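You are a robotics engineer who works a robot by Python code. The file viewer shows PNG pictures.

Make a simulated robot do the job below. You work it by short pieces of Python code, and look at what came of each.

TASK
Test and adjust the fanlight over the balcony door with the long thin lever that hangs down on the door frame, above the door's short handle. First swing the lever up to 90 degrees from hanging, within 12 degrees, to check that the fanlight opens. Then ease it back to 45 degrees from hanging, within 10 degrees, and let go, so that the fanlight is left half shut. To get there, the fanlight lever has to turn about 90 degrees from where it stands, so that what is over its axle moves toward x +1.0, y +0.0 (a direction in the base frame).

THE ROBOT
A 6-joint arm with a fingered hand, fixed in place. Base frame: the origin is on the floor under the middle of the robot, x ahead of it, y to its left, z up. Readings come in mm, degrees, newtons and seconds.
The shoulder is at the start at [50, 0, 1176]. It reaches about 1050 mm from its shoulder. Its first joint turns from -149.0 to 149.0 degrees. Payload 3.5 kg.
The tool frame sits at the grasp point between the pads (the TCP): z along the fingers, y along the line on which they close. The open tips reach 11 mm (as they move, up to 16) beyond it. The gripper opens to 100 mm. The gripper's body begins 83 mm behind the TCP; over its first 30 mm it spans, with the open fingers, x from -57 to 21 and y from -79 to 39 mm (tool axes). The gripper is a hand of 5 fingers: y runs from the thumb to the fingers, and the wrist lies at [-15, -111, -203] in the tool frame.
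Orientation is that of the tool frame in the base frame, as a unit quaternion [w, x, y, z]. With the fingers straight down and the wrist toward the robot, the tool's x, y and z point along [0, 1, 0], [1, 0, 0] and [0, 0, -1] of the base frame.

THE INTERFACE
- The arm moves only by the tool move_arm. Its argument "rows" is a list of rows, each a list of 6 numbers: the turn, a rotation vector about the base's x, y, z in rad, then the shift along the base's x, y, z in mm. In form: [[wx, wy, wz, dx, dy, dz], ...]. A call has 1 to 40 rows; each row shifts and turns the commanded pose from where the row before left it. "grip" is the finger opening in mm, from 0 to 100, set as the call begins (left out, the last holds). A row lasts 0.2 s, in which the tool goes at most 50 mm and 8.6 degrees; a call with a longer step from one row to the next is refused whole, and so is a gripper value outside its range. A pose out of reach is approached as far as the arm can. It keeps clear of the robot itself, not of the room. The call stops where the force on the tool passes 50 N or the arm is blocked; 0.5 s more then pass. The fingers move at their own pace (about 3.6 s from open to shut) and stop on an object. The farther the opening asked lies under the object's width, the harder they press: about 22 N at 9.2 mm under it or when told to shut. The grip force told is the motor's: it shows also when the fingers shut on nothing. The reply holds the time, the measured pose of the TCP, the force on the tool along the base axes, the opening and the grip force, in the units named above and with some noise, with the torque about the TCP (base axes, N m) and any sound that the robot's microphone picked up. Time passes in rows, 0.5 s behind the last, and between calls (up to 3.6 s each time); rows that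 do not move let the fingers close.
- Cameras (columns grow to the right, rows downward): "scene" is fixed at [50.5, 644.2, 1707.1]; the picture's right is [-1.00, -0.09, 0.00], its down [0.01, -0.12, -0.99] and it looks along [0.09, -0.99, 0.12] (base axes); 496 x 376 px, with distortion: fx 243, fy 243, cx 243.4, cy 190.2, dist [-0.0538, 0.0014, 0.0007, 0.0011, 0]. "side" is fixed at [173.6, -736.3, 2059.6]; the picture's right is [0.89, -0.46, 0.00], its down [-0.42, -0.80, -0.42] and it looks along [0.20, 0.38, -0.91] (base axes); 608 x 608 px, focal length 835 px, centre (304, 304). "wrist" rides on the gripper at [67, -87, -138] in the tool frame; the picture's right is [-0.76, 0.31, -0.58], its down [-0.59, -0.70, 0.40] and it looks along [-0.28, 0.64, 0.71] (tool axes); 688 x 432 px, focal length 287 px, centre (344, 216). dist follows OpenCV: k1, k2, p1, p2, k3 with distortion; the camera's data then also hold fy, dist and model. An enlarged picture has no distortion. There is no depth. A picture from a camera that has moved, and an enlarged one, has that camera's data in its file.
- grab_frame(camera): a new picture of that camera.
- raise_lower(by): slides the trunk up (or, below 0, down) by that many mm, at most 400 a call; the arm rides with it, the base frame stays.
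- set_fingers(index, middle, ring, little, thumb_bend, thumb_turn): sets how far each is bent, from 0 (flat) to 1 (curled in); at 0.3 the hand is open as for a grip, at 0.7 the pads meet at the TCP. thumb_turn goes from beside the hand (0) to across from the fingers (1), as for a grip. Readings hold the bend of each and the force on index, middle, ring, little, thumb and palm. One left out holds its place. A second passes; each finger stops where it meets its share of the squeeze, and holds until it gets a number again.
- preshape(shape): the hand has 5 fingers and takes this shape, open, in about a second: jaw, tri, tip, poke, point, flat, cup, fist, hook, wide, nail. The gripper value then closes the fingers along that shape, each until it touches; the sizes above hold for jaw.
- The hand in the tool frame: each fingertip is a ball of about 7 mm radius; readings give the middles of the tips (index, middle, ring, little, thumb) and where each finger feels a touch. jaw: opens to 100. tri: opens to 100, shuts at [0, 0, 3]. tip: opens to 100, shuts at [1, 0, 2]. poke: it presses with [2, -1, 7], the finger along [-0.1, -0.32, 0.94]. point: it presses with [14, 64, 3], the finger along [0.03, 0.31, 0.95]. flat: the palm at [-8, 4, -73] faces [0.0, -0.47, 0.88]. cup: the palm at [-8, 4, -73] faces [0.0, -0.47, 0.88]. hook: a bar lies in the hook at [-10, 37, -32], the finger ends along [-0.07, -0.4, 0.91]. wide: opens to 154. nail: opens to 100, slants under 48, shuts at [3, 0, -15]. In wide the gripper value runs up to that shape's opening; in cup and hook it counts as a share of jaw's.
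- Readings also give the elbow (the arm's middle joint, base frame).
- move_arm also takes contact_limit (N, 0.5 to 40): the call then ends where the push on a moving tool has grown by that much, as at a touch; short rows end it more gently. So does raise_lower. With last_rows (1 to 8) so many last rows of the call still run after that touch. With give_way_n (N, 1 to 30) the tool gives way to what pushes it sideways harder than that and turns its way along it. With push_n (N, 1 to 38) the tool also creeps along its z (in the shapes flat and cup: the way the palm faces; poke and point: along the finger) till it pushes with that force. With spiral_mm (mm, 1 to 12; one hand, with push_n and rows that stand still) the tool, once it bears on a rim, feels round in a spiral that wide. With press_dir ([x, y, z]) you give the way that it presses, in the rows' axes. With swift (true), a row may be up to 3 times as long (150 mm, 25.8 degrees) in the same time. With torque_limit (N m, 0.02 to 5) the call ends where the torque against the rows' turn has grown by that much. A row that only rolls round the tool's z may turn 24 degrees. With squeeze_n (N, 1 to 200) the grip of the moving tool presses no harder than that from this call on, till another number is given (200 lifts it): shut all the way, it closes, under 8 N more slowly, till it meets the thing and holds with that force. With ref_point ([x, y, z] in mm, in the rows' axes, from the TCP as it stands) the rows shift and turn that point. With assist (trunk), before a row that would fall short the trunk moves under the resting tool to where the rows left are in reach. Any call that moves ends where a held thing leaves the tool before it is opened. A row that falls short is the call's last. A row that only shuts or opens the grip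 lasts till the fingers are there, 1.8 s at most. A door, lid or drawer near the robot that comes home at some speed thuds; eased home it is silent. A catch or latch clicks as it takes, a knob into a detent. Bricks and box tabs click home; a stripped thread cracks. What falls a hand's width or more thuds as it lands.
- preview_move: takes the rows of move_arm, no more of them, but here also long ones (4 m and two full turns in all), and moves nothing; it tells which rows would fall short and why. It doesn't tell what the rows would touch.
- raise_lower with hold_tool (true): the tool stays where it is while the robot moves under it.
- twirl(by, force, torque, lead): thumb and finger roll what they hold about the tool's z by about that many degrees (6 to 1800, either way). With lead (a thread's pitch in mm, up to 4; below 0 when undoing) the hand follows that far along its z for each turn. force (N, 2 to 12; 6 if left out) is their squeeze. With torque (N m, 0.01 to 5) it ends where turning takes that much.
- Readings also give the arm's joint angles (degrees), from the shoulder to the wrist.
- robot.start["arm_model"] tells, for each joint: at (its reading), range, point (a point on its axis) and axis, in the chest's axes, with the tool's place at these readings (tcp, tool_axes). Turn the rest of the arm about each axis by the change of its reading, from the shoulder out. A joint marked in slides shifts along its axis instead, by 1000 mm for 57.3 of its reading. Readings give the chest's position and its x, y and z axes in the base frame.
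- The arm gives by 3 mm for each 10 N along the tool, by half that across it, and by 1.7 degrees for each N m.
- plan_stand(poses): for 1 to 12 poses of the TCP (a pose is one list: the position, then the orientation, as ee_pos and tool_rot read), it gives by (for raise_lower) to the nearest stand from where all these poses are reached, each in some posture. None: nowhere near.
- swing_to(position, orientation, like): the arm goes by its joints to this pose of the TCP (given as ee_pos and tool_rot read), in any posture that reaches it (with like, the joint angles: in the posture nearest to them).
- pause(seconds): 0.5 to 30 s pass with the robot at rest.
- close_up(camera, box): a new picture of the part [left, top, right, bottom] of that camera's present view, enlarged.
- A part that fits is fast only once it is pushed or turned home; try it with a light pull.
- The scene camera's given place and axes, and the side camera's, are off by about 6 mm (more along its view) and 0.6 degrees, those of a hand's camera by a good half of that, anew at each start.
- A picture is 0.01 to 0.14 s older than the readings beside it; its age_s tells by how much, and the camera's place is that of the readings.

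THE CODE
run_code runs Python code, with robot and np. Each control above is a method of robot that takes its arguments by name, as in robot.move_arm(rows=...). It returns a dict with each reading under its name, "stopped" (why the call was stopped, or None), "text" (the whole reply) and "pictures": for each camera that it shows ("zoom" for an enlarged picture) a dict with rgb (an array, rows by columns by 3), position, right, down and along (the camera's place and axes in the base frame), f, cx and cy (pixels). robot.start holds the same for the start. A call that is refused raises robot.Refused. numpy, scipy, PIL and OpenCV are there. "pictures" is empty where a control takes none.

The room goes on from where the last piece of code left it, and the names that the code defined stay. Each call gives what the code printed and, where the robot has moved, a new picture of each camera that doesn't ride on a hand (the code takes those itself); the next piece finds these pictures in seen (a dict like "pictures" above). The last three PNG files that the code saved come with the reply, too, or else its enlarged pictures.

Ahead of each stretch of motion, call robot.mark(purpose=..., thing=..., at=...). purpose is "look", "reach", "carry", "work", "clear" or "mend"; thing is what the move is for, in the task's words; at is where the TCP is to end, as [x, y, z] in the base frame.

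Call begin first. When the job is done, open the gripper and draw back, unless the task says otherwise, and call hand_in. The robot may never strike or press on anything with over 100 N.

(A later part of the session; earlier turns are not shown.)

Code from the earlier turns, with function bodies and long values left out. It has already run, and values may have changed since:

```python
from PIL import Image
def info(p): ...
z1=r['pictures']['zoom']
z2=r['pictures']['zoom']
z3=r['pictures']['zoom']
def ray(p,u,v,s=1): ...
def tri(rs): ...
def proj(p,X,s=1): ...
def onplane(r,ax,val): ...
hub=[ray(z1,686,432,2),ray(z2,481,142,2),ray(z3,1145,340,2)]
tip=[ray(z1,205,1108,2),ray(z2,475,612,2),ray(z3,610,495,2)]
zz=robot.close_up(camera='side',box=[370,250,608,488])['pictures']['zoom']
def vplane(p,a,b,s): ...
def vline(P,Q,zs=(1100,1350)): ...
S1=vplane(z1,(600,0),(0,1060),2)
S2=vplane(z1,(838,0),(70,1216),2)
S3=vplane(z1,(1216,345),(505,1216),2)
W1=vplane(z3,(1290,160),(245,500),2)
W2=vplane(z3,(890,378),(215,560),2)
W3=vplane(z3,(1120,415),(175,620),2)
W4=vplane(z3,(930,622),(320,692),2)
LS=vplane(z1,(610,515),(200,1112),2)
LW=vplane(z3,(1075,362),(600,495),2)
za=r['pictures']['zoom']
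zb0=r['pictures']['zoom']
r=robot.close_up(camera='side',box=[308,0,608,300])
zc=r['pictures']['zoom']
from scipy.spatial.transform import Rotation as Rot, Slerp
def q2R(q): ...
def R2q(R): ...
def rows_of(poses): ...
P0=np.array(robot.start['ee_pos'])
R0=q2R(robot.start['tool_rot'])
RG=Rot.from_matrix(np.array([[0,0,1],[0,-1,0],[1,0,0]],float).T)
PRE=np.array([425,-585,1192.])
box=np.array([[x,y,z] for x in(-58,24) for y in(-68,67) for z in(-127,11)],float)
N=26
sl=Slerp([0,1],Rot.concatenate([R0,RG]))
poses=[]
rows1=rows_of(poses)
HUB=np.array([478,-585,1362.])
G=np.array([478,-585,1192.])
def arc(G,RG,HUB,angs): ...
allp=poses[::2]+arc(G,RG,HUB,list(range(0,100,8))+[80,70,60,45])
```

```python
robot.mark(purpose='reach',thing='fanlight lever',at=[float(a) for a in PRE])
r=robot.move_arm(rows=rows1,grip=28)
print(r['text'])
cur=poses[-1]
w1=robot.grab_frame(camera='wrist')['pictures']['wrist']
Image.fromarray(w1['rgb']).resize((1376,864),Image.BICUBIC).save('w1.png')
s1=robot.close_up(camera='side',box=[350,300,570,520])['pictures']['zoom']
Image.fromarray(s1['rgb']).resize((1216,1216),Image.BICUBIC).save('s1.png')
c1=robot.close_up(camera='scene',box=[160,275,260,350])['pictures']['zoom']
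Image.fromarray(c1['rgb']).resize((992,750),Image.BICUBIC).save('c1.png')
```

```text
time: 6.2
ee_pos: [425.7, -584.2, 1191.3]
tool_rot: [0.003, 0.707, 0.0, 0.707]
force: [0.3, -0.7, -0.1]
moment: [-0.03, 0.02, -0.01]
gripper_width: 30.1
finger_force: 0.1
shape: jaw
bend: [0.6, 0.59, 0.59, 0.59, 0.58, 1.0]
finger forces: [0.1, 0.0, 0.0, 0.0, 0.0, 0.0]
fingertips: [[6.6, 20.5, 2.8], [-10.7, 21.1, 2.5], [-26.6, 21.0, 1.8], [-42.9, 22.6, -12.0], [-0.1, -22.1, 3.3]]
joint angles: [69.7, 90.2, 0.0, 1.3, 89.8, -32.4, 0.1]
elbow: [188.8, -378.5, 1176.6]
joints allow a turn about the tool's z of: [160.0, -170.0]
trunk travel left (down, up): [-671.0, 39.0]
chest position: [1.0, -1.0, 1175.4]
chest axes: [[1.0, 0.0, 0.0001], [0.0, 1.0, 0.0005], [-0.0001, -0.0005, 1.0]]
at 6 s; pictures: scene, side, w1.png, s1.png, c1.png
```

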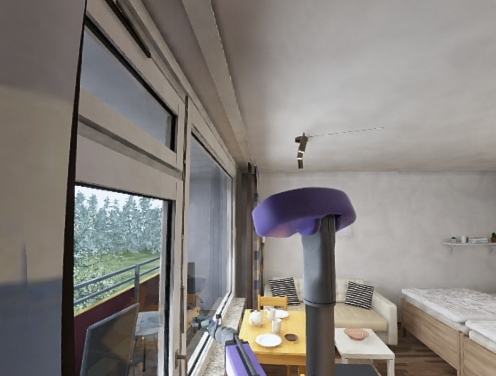

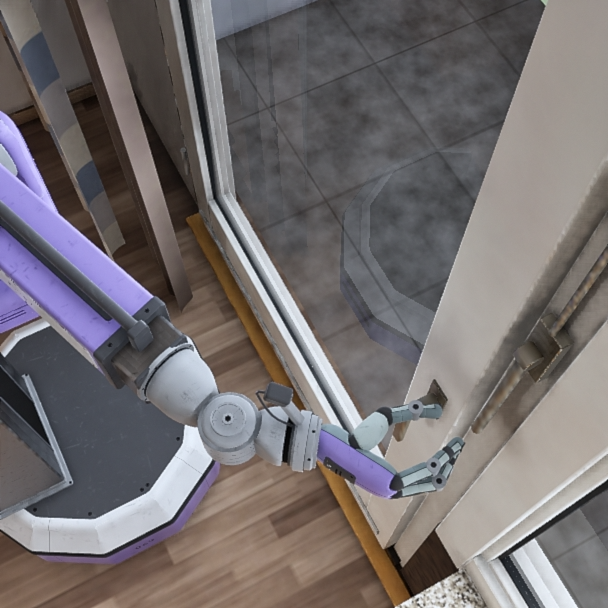

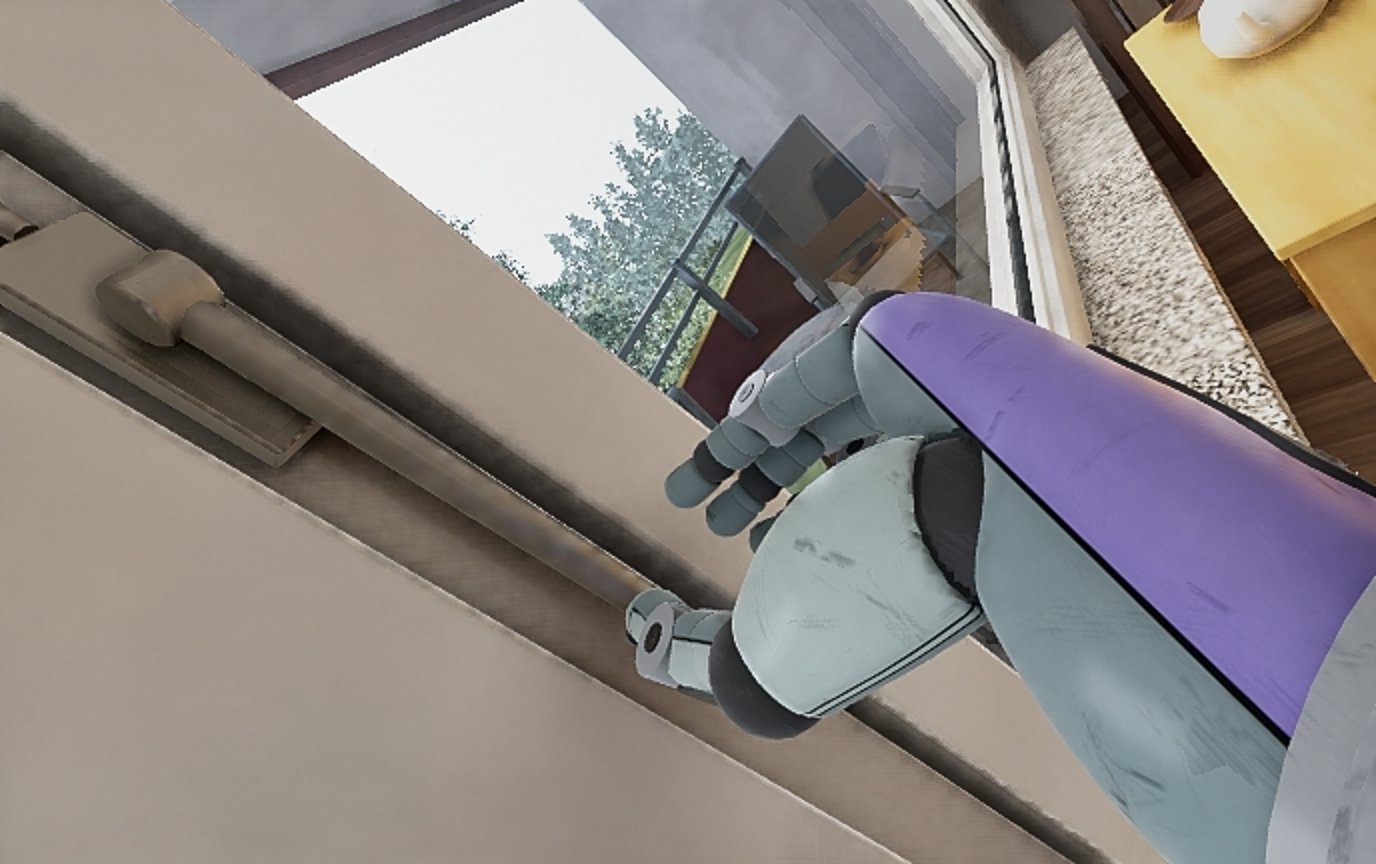

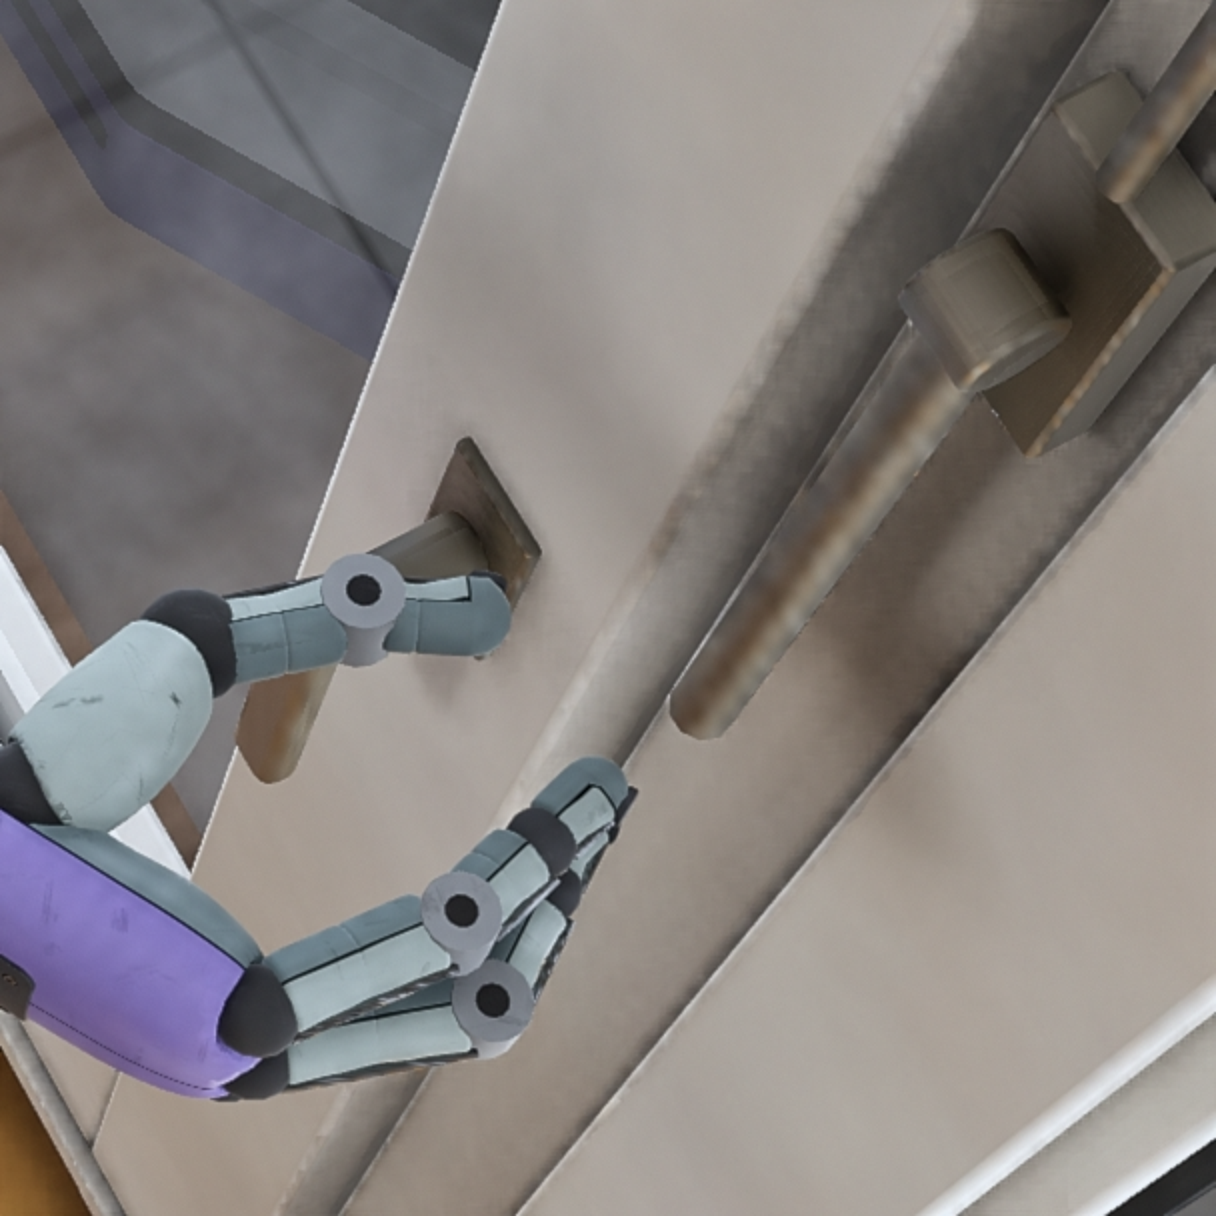

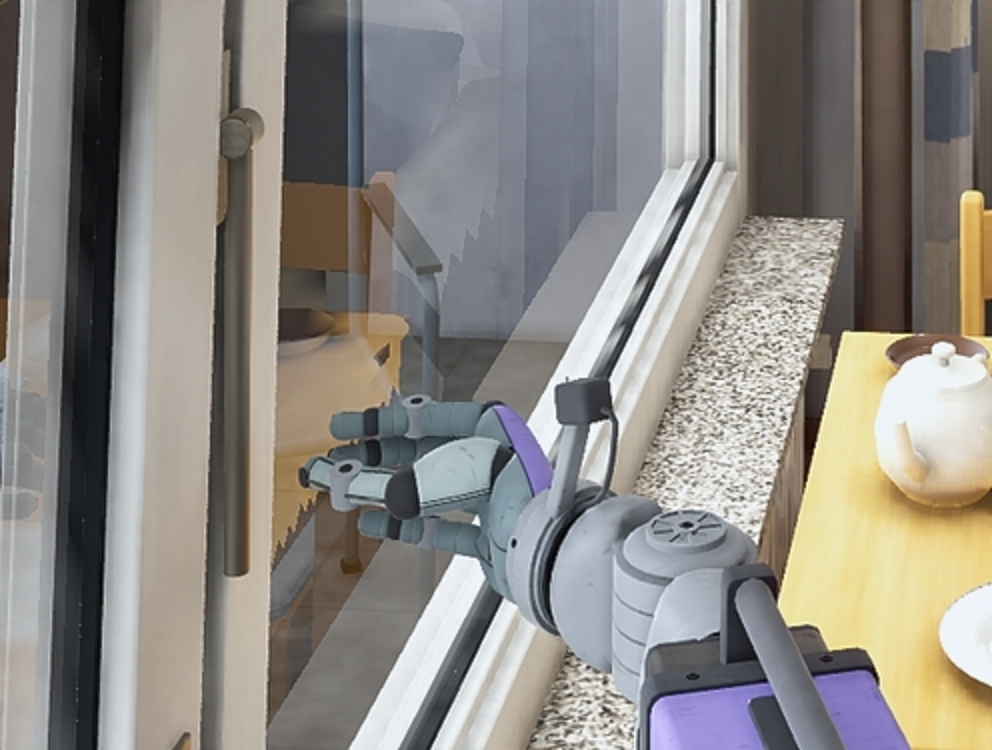

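```python
Pm=np.array(r['ee_pos']);Rm=q2R(r['tool_rot'])
tips=Pm+Rm.apply(np.array(r['fingertips']))
print(tips.round(1))
for n,p in (('side',s1),('scene',c1),('wrist',w1)):
    print(n,'index',proj(p,tips[0],2).round(),'middle',proj(p,tips[1],2).round(),'thumb',proj(p,tips[4],2).round())
print('side obs idx',onplane(ray(s1,592,793,2),2,tips[0][2]),'thumb',onplane(ray(s1,472,616,2),2,tips[4][2]))
print('hub',tri([ray(z1,686,432,2),ray(z3,1145,340,2),ray(w1,160,298,2)]), tri([ray(z3,1145,340,2),ray(w1,160,298,2)]))
LW1=vplane(w1,(200,322),(630,594),2)
print('lever',vline(LS,LW1,(1150,1192,1250,1350)))
print('door edge',vline(S1,vplane(w1,(0,333),(910,862),2),(1192,1350)))
print('win edge',vline(S3,vplane(w1,(0,92),(735,592),2),(1192,1350)))
print('plate corners',tri([ray(z1,1000,365,2),ray(w1,84,212,2)]),tri([ray(z3,948,277,2),ray(w1,277,458,2)]))
# thumb outline in base xy
for uv in [(500,578),(470,572),(405,577),(385,560),(360,553),(322,578),(228,597)]:
    print('thumb outline',onplane(ray(s1,*uv,2),2,tips[4][2]+(8 if uv[0] in(385,360) else 0))-Pm)
for uv in [(636,790),(615,840),(580,910),(570,935),(532,1020)]:
    print('finger outline',onplane(ray(s1,*uv,2),2,tips[1][2])-Pm)
```

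```text
[[ 428.4 -604.7 1198. ]
 [ 428.1 -605.4 1180.7]
 [ 427.4 -605.3 1164.8]
 [ 413.6 -606.9 1148.5]
 [ 429.1 -562.1 1191.1]]
side index [612. 828.] middle [597. 856.] thumb [493. 647.]
scene index [318. 433.] middle [318. 467.] thumb [291. 482.]
wrist index [680. 482.] middle [721. 510.] thumb [649. 614.]
side obs idx [ 428.7 -597.1 1198. ] thumb [ 428.7 -554.9 1191.1]
hub (array([ 483.4, -587.1, 1353.2]), [3.9, 4.1, 2.7]) (array([ 485. , -590.1, 1352.2]), [2.4, 2.4])
lever [array([ 472.1, -584.6]), array([ 473.2, -584.5]), array([ 474.7, -584.4]), array([ 477.2, -584.3])]
door edge [array([ 477.1, -554.5]), array([ 478.2, -554.4])]
win edge [array([ 485.3, -617.1]), array([ 487.9, -616.7])]
plate corners (array([ 496.3, -600.7, 1388.7]), [2.0, 2.0]) (array([ 497.8, -573.1, 1300.8]), [3.2, 3.2])
thumb outline [12.  33.4 -0.2]
thumb outline [ 7.4 37.2 -0.2]
thumb outline [-4.5 42.2 -0.2]
thumb outline [-8.4 45.2  7.8]
thumb outline [-12.   48.7   7.8]
thumb outline [-19.1  49.6  -0.2]
thumb outline [-37.4  54.8  -0.2]
finger outline [ 16.  -13.6 -10.6]
finger outline [  7.1 -20.1 -10.6]
finger outline [ -6.3 -28.7 -10.6]
finger outline [-10.6 -32.  -10.6]
finger outline [-25.7 -42.6 -10.6]
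at 6 s; pictures: none, as the robot has not moved
```

```python
def zoom(cam,box,name,s=2):
    p=robot.close_up(camera=cam,box=box)['pictures']['zoom']
    h,w=p['rgb'].shape[:2]
    Image.fromarray(p['rgb']).resize((w*s,h*s),Image.BICUBIC).save(name)
    return p
wa=zoom('wrist',[0,95,230,240],'wa.png')
wb=zoom('wrist',[250,205,460,337],'wb.png')
cb=zoom('scene',[176,308,216,338],'cb.png')
for n,p in (('wb',wb),('cb',cb)):
    print(n,[proj(p,t,2).round() for t in tips])
```

```text
wb [array([590., 237.]), array([725., 328.]), array([843., 412.]), array([1055.,  449.]), array([489., 667.])]
cb [array([379., 278.]), array([379., 362.]), array([380., 441.]), array([444., 521.]), array([311., 399.])]
at 6 s; pictures: wa.png, wb.png, cb.png
```

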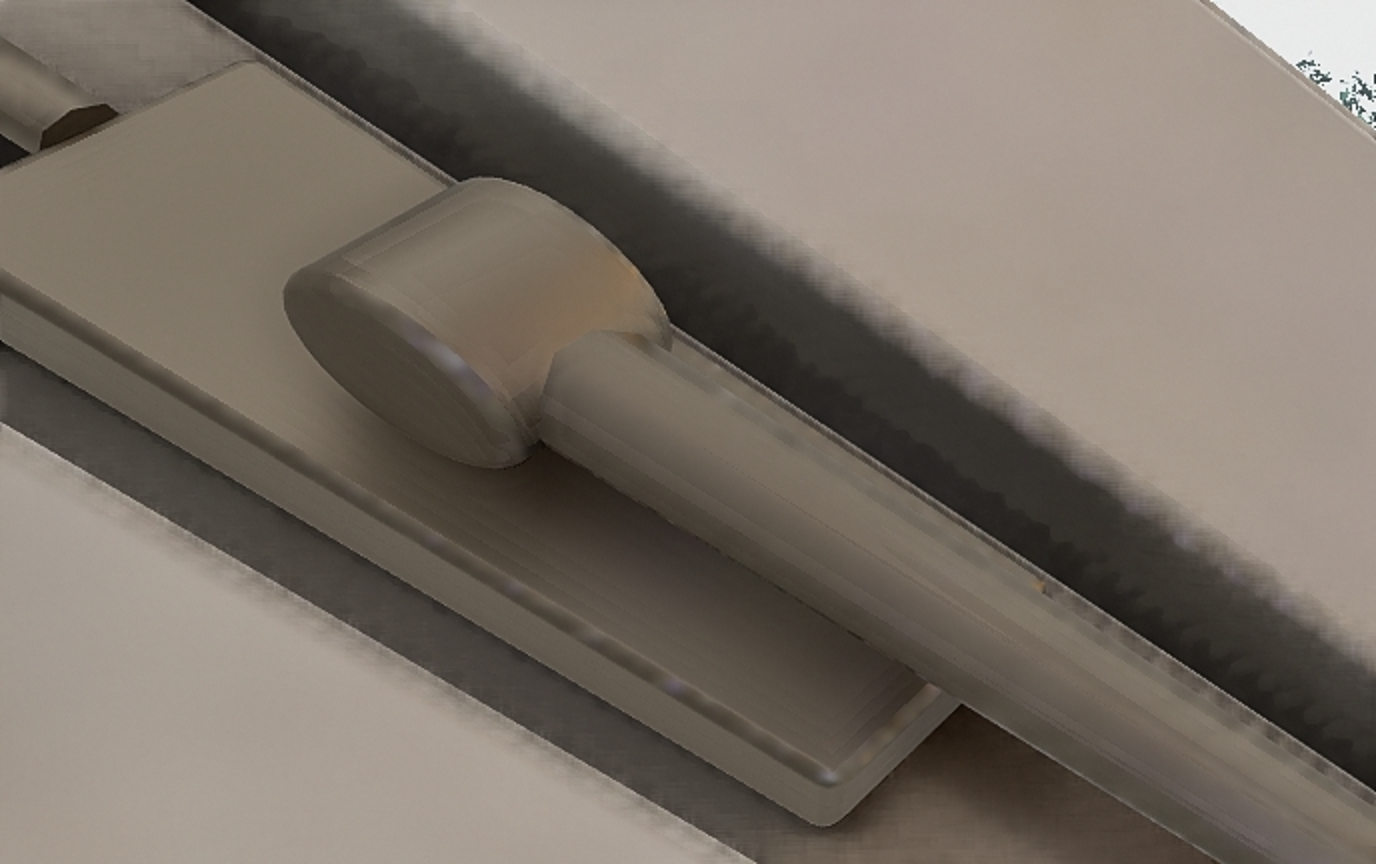

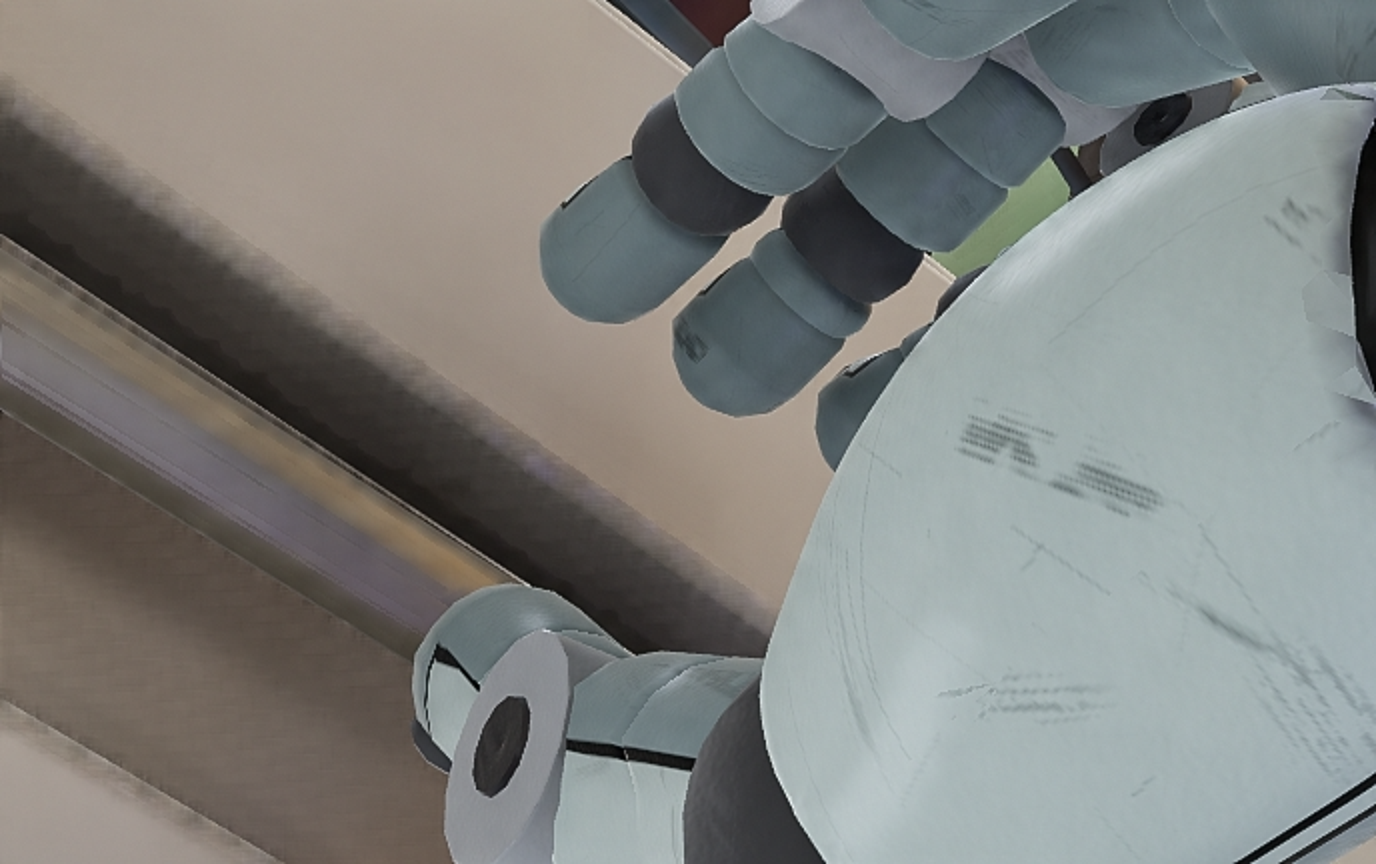

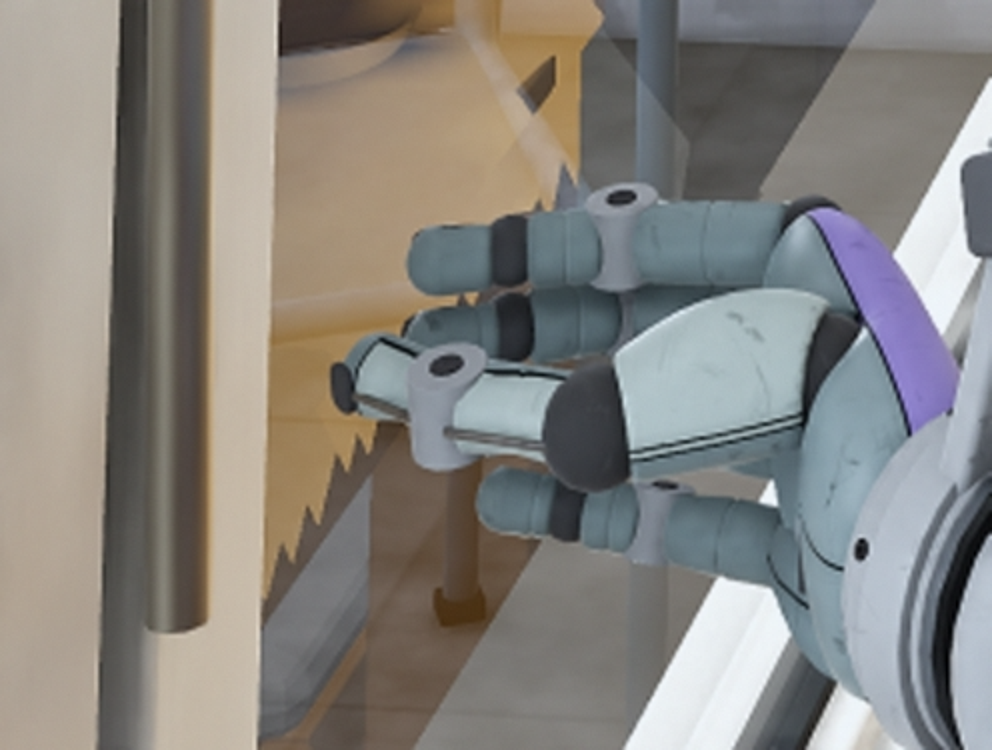

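```python
from scipy.optimize import least_squares
tips0=P0+R0.apply(np.array(robot.start['fingertips']))
def corr(p,c):
    B=np.array([p['right'],p['down'],p['along']],float).T
    U,_,Vt=np.linalg.svd(B);B=U@Vt
    B2=B@Rot.from_rotvec(np.radians(c[3:])).as_matrix()
    q=dict(p);q['position']=p['position']+B@c[:3];q['right'],q['down'],q['along']=B2.T;return q
CI={'S':0,'C':1,'W':2}
known=[('S',s1,(592,793),tips[0]),('S',s1,(472,616),tips[4]),('S',zc,(165,780),tips0[4]),
 ('C',cb,(441,260),tips[0]),('C',cb,(441,343),tips[1]),('C',cb,(506,501),tips[3]),('C',cb,(378,377),tips[4]),
 ('W',wb,(609,254),tips[0]),('W',wb,(742,346),tips[1]),('W',wb,(505,677),tips[4])]
pts={'hub':[('S',z1,(686,432)),('C',z2,(481,142)),('W',z3,(1145,340)),('W',wa,(478,322))],
 'tip':[('S',z1,(205,1108)),('C',z2,(475,612)),('W',z3,(610,495)),('C',cb,(178,622))],
 'pl_t-':[('S',z1,(1000,362)),('C',z2,(467,53)),('W',wa,(252,64))],
 'pl_t+':[('S',z1,(806,82)),('W',z3,(1230,188))],
 'pl_b+':[('W',z3,(948,277)),('W',wa,(828,778))],
 'hp+':[('S',zz,(328,662)),('W',z3,(252,343))],
 'hp-':[('S',zz,(394,766)),('W',z3,(355,401))]}
lines={'door':[('S',z1,(600,0)),('S',z1,(0,1060)),('W',z3,(1290,160)),('W',z3,(245,500)),('W',wa,(0,423)),('W',wa,(755,862)),('W',wb,(0,700)),('W',w1,(910,862)),('C',cb,(120,0)),('C',cb,(97,750))],
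 'win':[('S',z1,(1216,345)),('S',z1,(505,1216)),('W',wa,(420,10)),('W',wa,(1376,665)),('W',wb,(0,85)),('W',wb,(770,620))]}
lev=[('S',z1,(610,515)),('S',z1,(200,1112)),('W',z3,(1075,362)),('W',wb,(0,322)),('W',wb,(400,580)),('W',wa,(1000,640)),('W',wa,(700,441)),('C',cb,(182,0))]
names=list(pts);ln=list(lines)
def res(x,verbose=False):
    cams=x[:18].reshape(3,6);X=x[18:18+3*len(names)].reshape(-1,3);L=x[18+3*len(names):].reshape(-1,2)
    out=[]
    out+=list(cams[0]/[4,4,7,.45,.45,.45])+list(cams[1]/[4,4,7,.45,.45,.45])+list(cams[2]/[2.2,2.2,4,.25,.25,.25])
    def pe(c,p,uv,Y,sg):
        o,d=ray(corr(p,cams[CI[c]]),*uv,2);e=np.cross(Y-o,d)
        if verbose: print(c,uv,round(float(np.linalg.norm(e)),2))
        return list(e/sg)
    def le(c,p,uv,A,D,sg):
        o,d=ray(corr(p,cams[CI[c]]),*uv,2);n=np.cross(d,D);n/=np.linalg.norm(n);e=n@(A-o)
        if verbose: print('line',c,uv,round(float(e),2))
        return [e/sg]
    for c,p,uv,Y in known: out+=pe(c,p,uv,Y,0.7)
    for i,n in enumerate(names):
        for c,p,uv in pts[n]: out+=pe(c,p,uv,X[i],0.8)
    for i,n in enumerate(ln):
        for c,p,uv in lines[n]: out+=le(c,p,uv,np.array([*L[i],1200]),np.array([0,0,1.]),1.2)
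    for c,p,uv in lev: out+=le(c,p,uv,X[0],X[1]-X[0],0.8)
    return np.array(out)
x0=np.concatenate([np.zeros(18),np.concatenate([tri([ray(p,*uv,2) for c,p,uv in pts[n]])[0] for n in names]),[478,-555,487,-617]])
sol=least_squares(res,x0);res(sol.x,True)
cams=sol.x[:18].reshape(3,6);print(cams.round(2))
sd=np.sqrt(np.diag(np.linalg.inv(sol.jac.T@sol.jac)))
X=sol.x[18:18+3*len(names)].reshape(-1,3)
for i,n in enumerate(names): print(n,X[i].round(1),sd[18+3*i:21+3*i].round(1))
print(sol.x[-4:].round(1),sd[-4:].round(1),sol.cost)
```

```text
S (592, 793) 0.16
S (472, 616) 0.43
S (165, 780) 0.42
C (441, 260) 0.17
C (441, 343) 0.23
C (506, 501) 0.16
C (378, 377) 0.62
W (609, 254) 0.56
W (742, 346) 0.6
W (505, 677) 0.75
S (686, 432) 0.53
C (481, 142) 1.07
W (1145, 340) 0.85
W (478, 322) 0.79
S (205, 1108) 0.3
C (475, 612) 0.14
W (610, 495) 0.08
C (178, 622) 0.15
S (1000, 362) 0.25
C (467, 53) 0.23
W (252, 64) 0.29
S (806, 82) 0.16
W (1230, 188) 0.16
W (948, 277) 0.03
W (828, 778) 0.03
S (328, 662) 0.13
W (252, 343) 0.13
S (394, 766) 0.22
W (355, 401) 0.22
line S (600, 0) 0.41
line S (0, 1060) -0.25
line W (1290, 160) -0.13
line W (245, 500) -0.01
line W (0, 423) -0.03
line W (755, 862) -0.1
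line W (0, 700) 0.14
line W (910, 862) -0.13
line C (120, 0) 0.19
line C (97, 750) 0.04
line S (1216, 345) 0.29
line S (505, 1216) -0.3
line W (420, 10) 0.65
line W (1376, 665) 0.37
line W (0, 85) -0.7
line W (770, 620) -0.32
line S (610, 515) -0.98
line S (200, 1112) -0.17
line W (1075, 362) 0.02
line W (0, 322) 0.27
line W (400, 580) -0.17
line W (1000, 640) 0.19
line W (700, 441) 0.95
line C (182, 0) -0.49
[[-0.98  1.05 -7.18 -0.25  0.22  0.06]
 [-1.57 -1.91 -9.78  0.04 -0.49 -0.08]
 [-1.32 -0.7   1.97  0.08 -0.1   0.18]]
hub [ 484.  -589.  1351.3] [0.6 0.6 0.9]
tip [ 479.  -589.3 1129.2] [0.6 0.6 0.8]
pl_t- [ 497.5 -604.8 1389.7] [0.9 0.8 1. ]
pl_t+ [ 497.4 -573.1 1390.2] [1.1 0.8 1.7]
pl_b+ [ 497.  -572.5 1302. ] [1.  0.8 1. ]
hp+ [ 482.6 -502.9 1076.9] [1.2 0.8 3.5]
hp- [ 482.3 -533.4 1078.1] [1.1 0.8 3.3]
[ 484.6 -557.7  495.8 -620.8] [0.8 0.6 1.3 0.8] 10.473379090421309
at 6 s; pictures: none, as the robot has not moved
```

```python
HUB=X[0].copy();TIP=X[1].copy()
u=(TIP-HUB)/np.linalg.norm(TIP-HUB);a0=np.degrees(np.arctan2(-u[0],-u[2]));print(a0)
G=HUB+u*176+np.array([0.5,-0.3,0])
RG2=Rot.from_rotvec([0,np.radians(a0),0])*RG
sl=Slerp([0,1],Rot.concatenate([Rm,RG2]))
ps=[]
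for i in range(13):
    t=i/12;k=min(1,t/0.65);k=1-(1-k)**2
    ps.append((np.array([Pm[0]+(G[0]-Pm[0])*t,Pm[1]+(G[1]-Pm[1])*k,Pm[2]+(G[2]-Pm[2])*k]),sl(k)))
robot.mark(purpose='reach',thing='fanlight lever',at=[float(a) for a in G])
r=robot.move_arm(rows=rows_of(ps),grip=22,contact_limit=5)
print(G,r['text'])
wb2=zoom('wrist',[250,205,460,337],'wb.png')
s2=zoom('side',[430,350,540,460],'s2.png')
```

```text
1.2991270594848117
[ 480.53878617 -589.52815573 1175.38310594] time: 9.1
ee_pos: [481.0, -590.5, 1176.9]
tool_rot: [-0.003, 0.714, -0.001, 0.7]
force: [0.1, 0.2, 0.1]
moment: [-0.03, 0.0, -0.05]
gripper_width: 21.7
finger_force: 0.1
shape: jaw
bend: [0.62, 0.61, 0.61, 0.62, 0.62, 1.0]
finger forces: [0.0, 0.0, 0.0, 0.0, 0.0, 0.0]
fingertips: [[6.2, 18.9, 4.2], [-11.2, 17.6, 3.5], [-26.4, 17.3, 0.3], [-43.2, 20.2, -12.0], [0.4, -19.2, 2.6]]
joint angles: [64.7, 89.0, 0.0, 2.9, 89.7, -27.9, -0.6]
elbow: [233.1, -391.0, 1167.9]
joints allow a turn about the tool's z of: [0.0, 0.0]
trunk travel left (down, up): [-671.0, 39.0]
chest position: [1.2, -1.1, 1175.4]
chest axes: [[1.0, 0.0, -0.0001], [0.0, 1.0, 0.0006], [0.0001, -0.0006, 1.0]]
at 9 s; pictures: scene, side, wb.png, s2.png
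```

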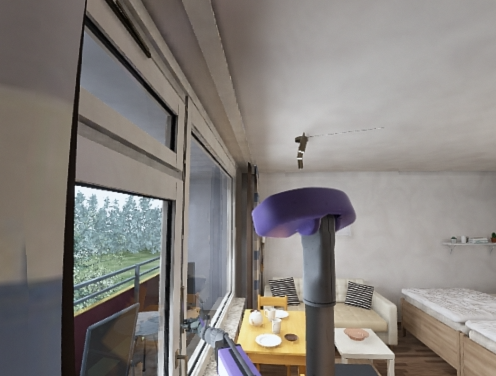

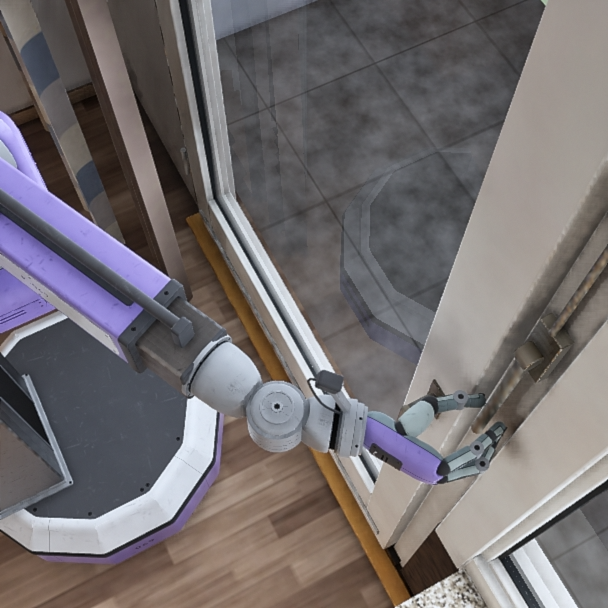

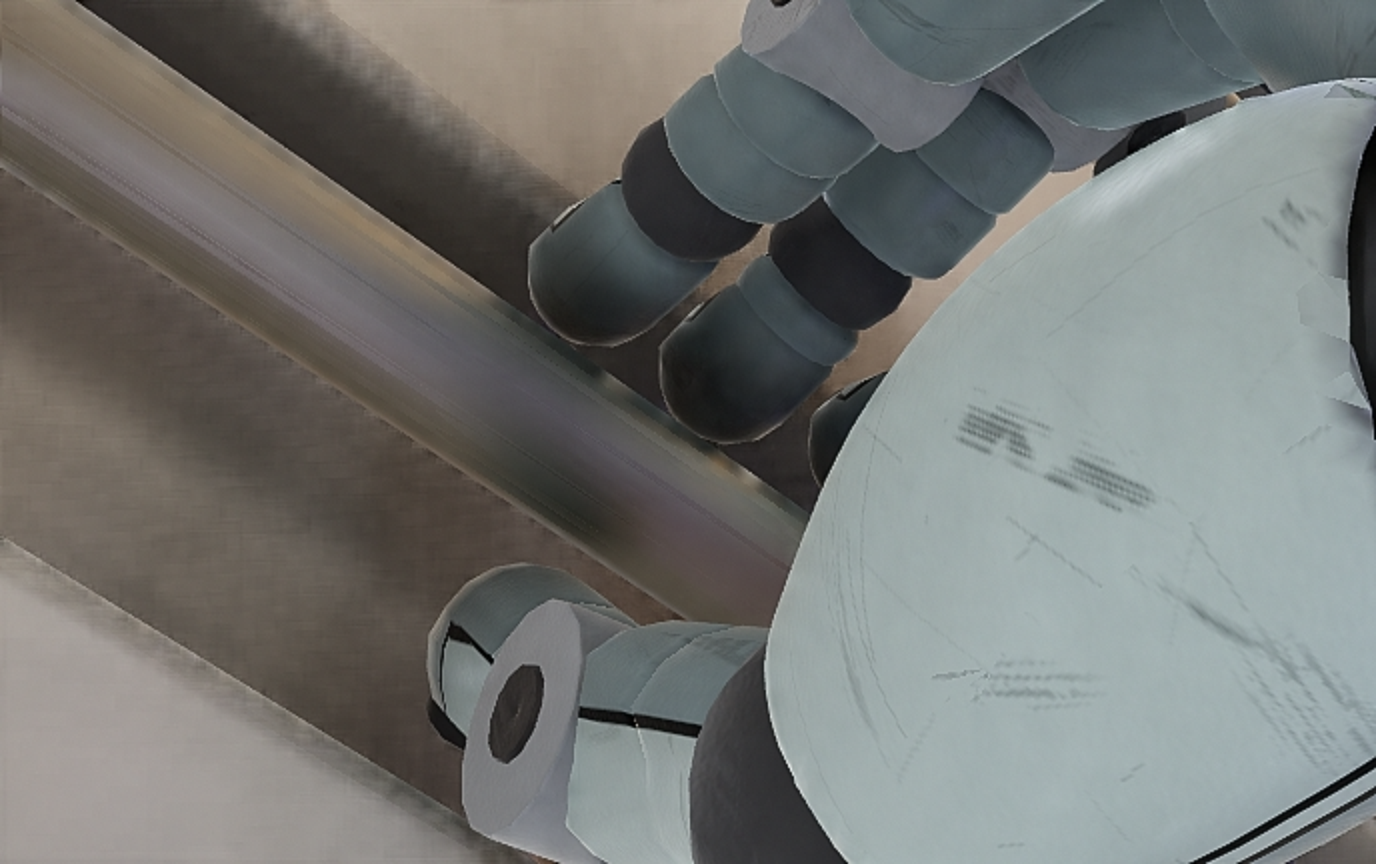

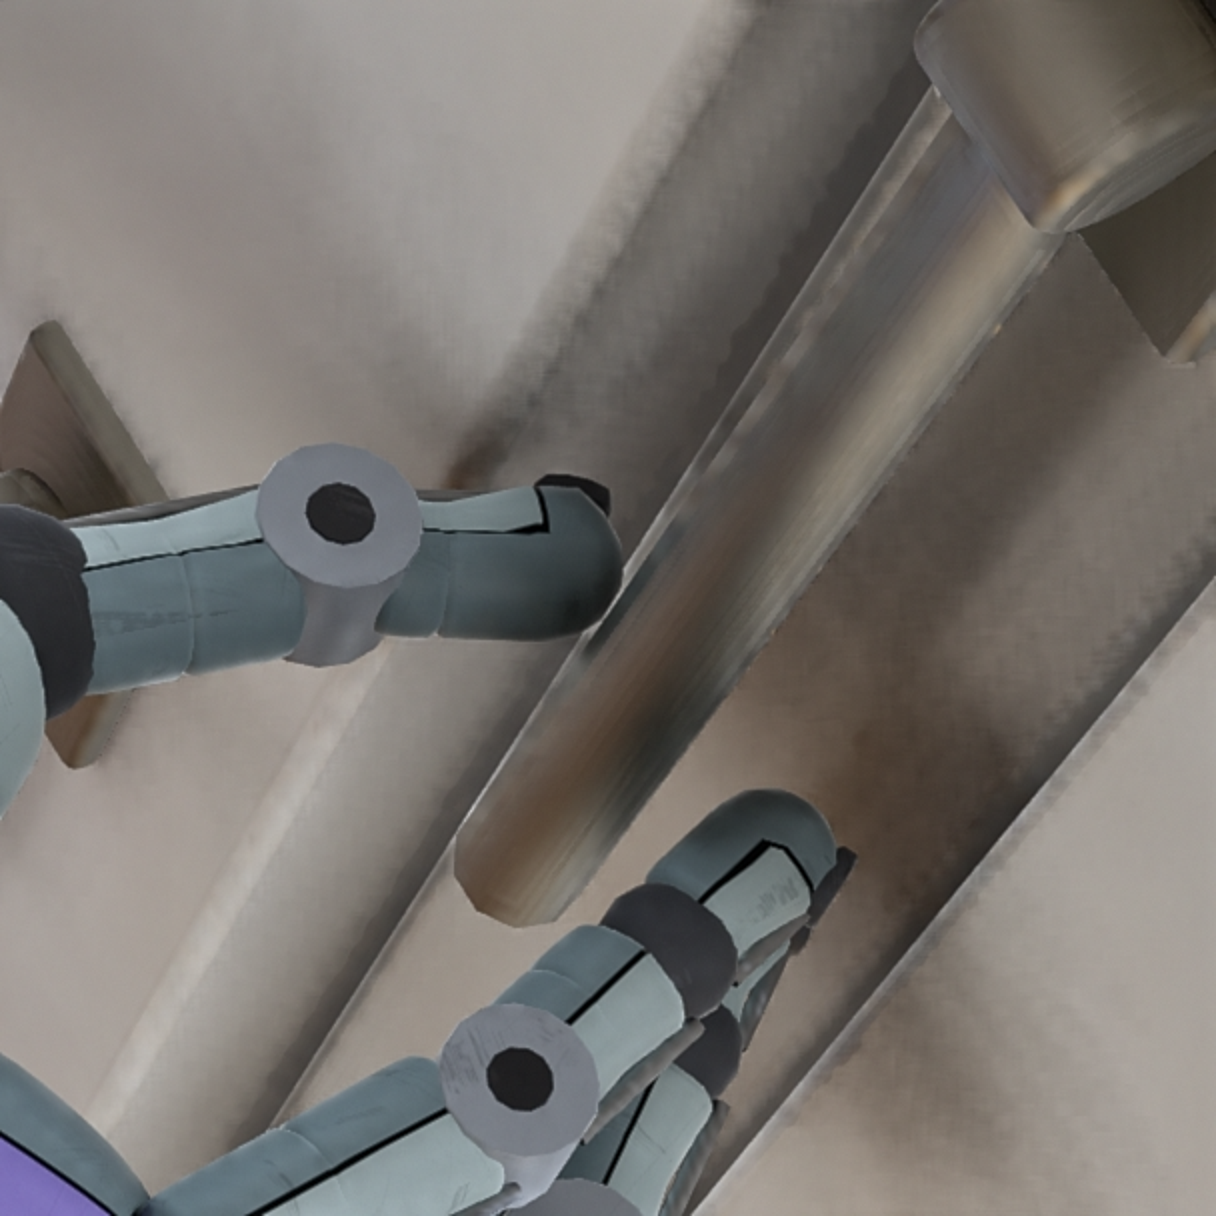

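```python
print(vline(vplane(corr(s2,cams[0]),(1000,170),(512,872),2),vplane(corr(wb2,cams[2]),(80,108),(680,522),2),(1176,)))
r=robot.move_arm(rows=[[0,0,0,-0.3,1.0,0]]+[[0]*6]*4,grip=0)
print(r['text'])
wb3=zoom('wrist',[250,205,460,337],'wb.png')
s3=zoom('side',[430,350,540,460],'s2.png')
```

```text
[array([ 480.9, -588.4])]
time: 10.6
ee_pos: [482.2, -589.6, 1177.1]
tool_rot: [-0.002, 0.713, 0.0, 0.701]
force: [1.6, 1.7, -0.8]
mean force: [0.97, -0.51, 0.24]
moment: [-0.15, -0.01, -0.02]
gripper_width: 12.0
finger_force: 21.8
shape: jaw
bend: [0.69, 0.67, 0.67, 0.7, 0.66, 1.0]
finger forces: [7.1, 5.9, 3.7, 0.1, 18.3, 0.1]
fingertips: [[6.7, 10.1, 2.4], [-11.4, 10.6, 3.6], [-26.9, 11.7, 1.1], [-43.3, 9.8, -11.5], [-0.1, -12.0, 2.3]]
touch: [[6.1, 6.8, 1.8], [-10.8, 5.8, 2.0], [-26.8, 6.8, 0.0], -, [-0.4, -7.0, 1.0]]
joint angles: [64.5, 89.1, 0.0, 2.9, 89.7, -27.8, -0.8]
elbow: [236.6, -386.8, 1168.1]
joints allow a turn about the tool's z of: [0.0, 0.0]
trunk travel left (down, up): [-671.0, 39.0]
chest position: [1.5, -0.9, 1175.4]
chest axes: [[1.0, 0.0002, -0.0003], [-0.0002, 1.0, 0.0005], [0.0003, -0.0005, 1.0]]
at 11 s; pictures: scene, side, wb.png, s2.png
```

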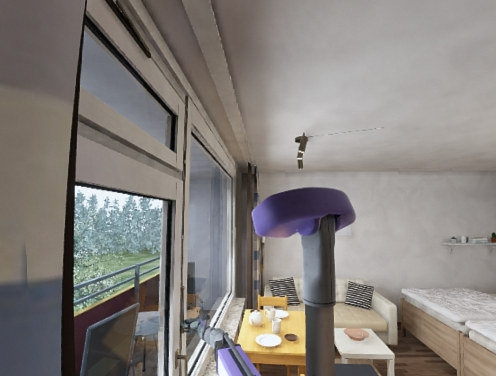

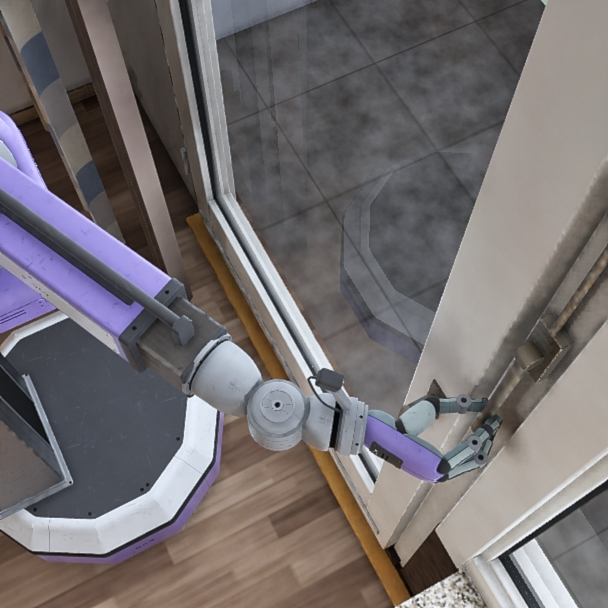

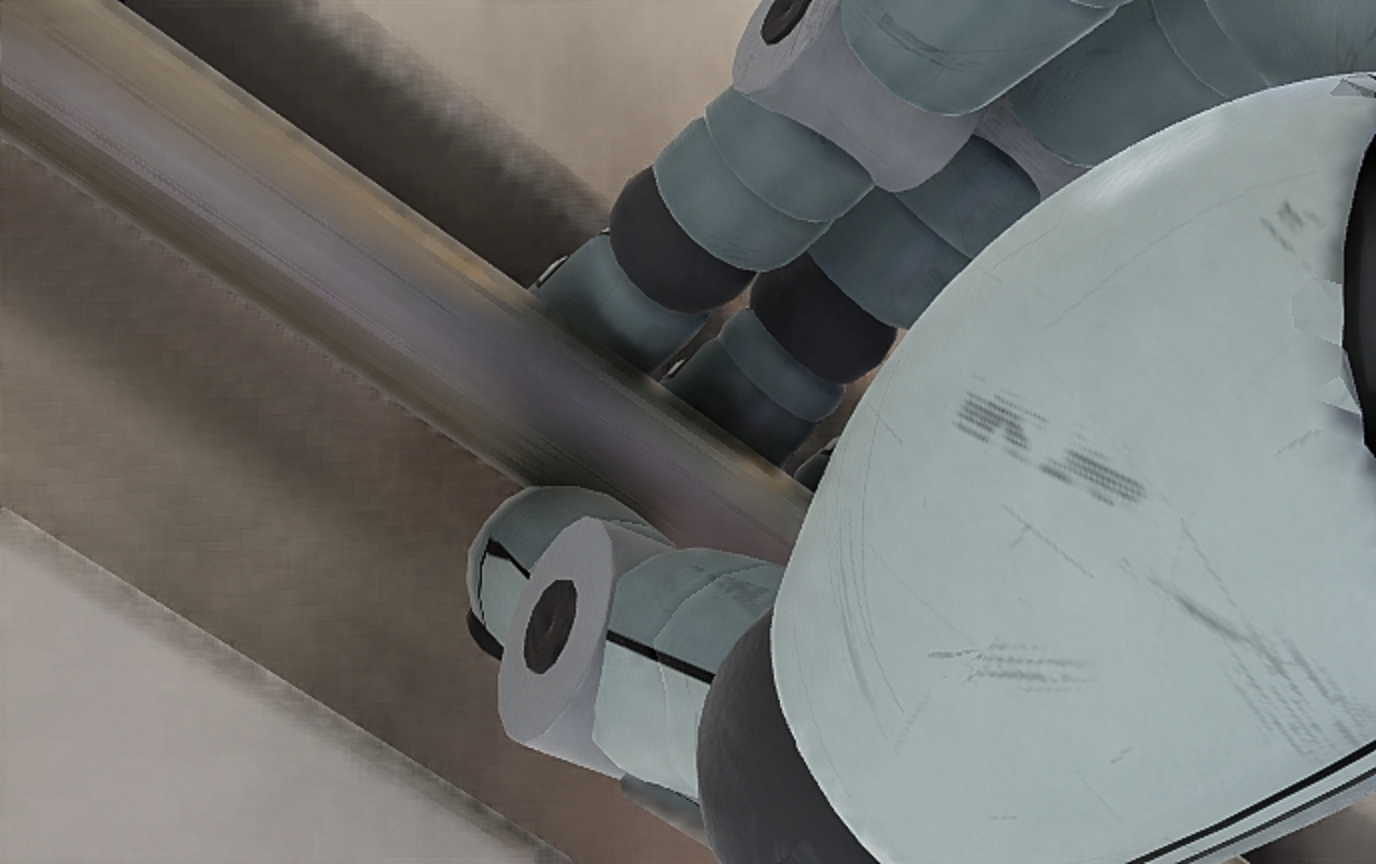

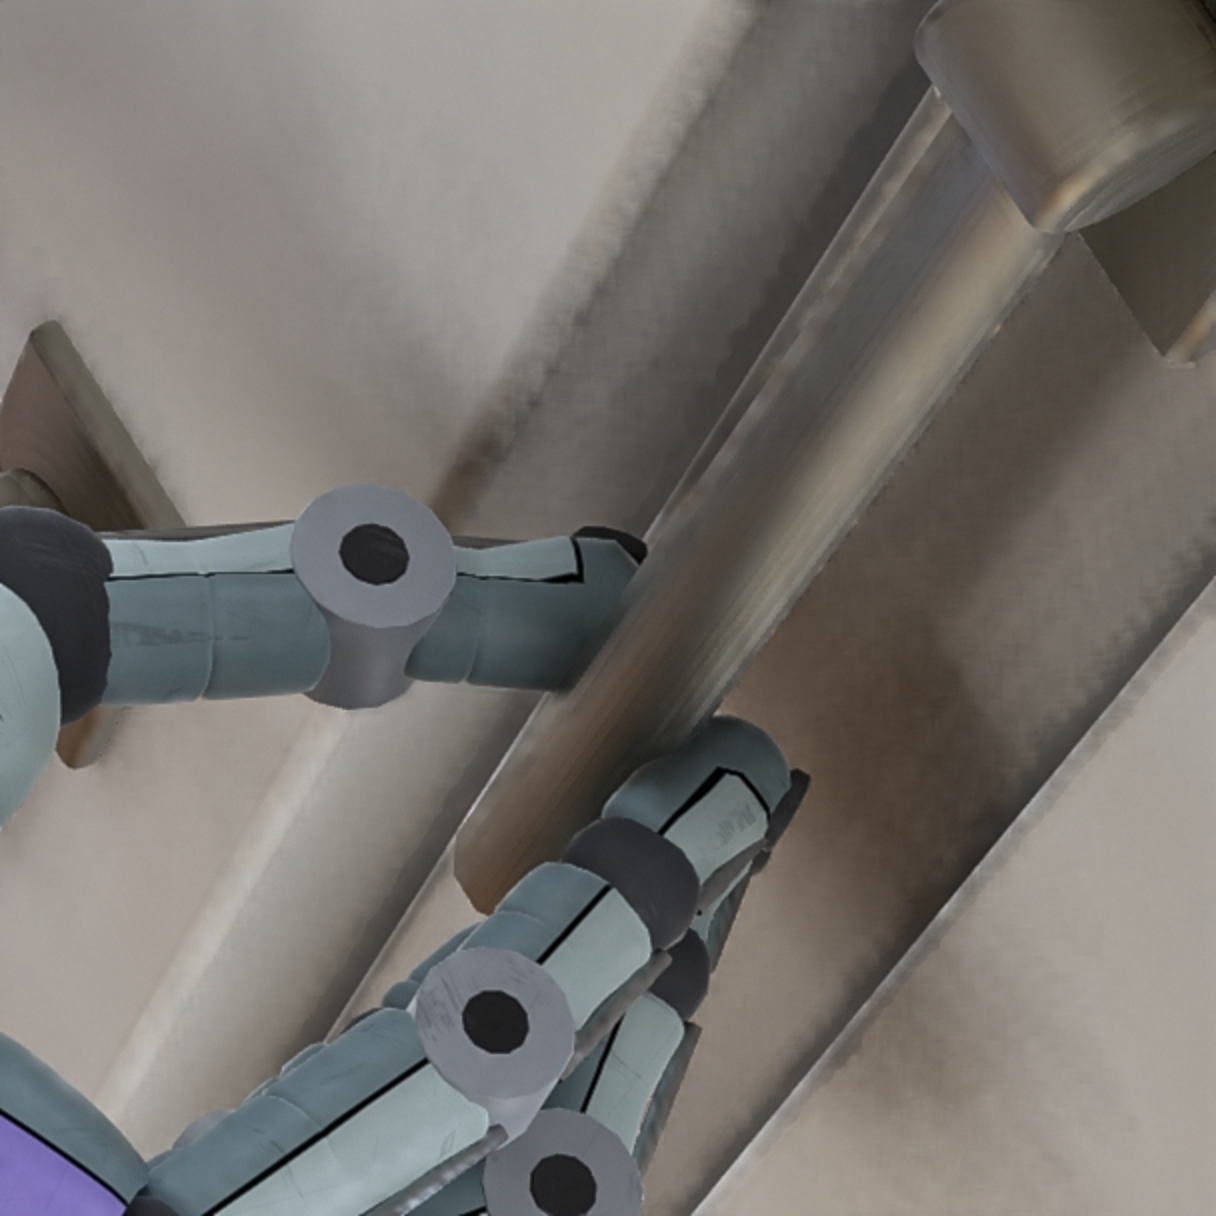

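```python
PG=np.array(r['ee_pos']);RGm=q2R(r['tool_rot'])
def state(r):
    P=np.array(r['ee_pos']);R=q2R(r['tool_rot']);d=P-HUB
    print('angle',np.degrees(np.arctan2(-d[0],-d[2])).round(1),'radius',np.hypot(d[0],d[2]).round(1),'force in tool',R.inv().apply(r['force']).round(1))
top=arc(PG,RGm,HUB,[89])[0][0]
robot.mark(purpose='work',thing='fanlight lever',at=[float(a) for a in top])
angs=[0,1,2.5,4.5,7,10,13,16,19,22,25,28,30]
r=robot.move_arm(rows=rows_of(arc(PG,RGm,HUB,angs)))
print(r['text']);state(r)
wb4=zoom('wrist',[250,205,460,337],'wb.png')
```

```text
time: 13.6
ee_pos: [395.1, -589.6, 1202.2]
tool_rot: [0.0, 0.871, 0.0, 0.492]
force: [7.6, -2.1, 5.8]
moment: [-0.14, -0.03, 0.14]
gripper_width: 9.8
finger_force: 21.8
shape: jaw
bend: [0.68, 0.67, 0.67, 0.7, 0.66, 1.0]
finger forces: [7.7, 6.8, 5.5, 0.0, 18.4, 0.0]
fingertips: [[4.7, 11.1, 3.1], [-11.4, 10.6, 3.6], [-27.6, 10.7, 1.5], [-43.3, 9.8, -11.5], [-0.1, -12.0, 2.3]]
touch: [[4.8, 6.3, 0.8], [-11.5, 5.4, 2.4], [-27.9, 7.1, -0.3], -, [0.3, -6.6, 0.9]]
joint angles: [71.2, 103.2, 0.0, 2.2, 38.0, -47.5, 28.9]
elbow: [179.9, -386.6, 1270.6]
joints allow a turn about the tool's z of: [120.0, -160.0]
trunk travel left (down, up): [-671.0, 39.0]
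chest position: [0.6, 0.5, 1175.3]
chest axes: [[1.0, 0.0001, -0.0005], [-0.0001, 1.0, 0.0004], [0.0005, -0.0004, 1.0]]
angle 30.8 radius 173.6 force in tool [8.9 2.1 3.5]
at 14 s; pictures: scene, side, wb.png
```

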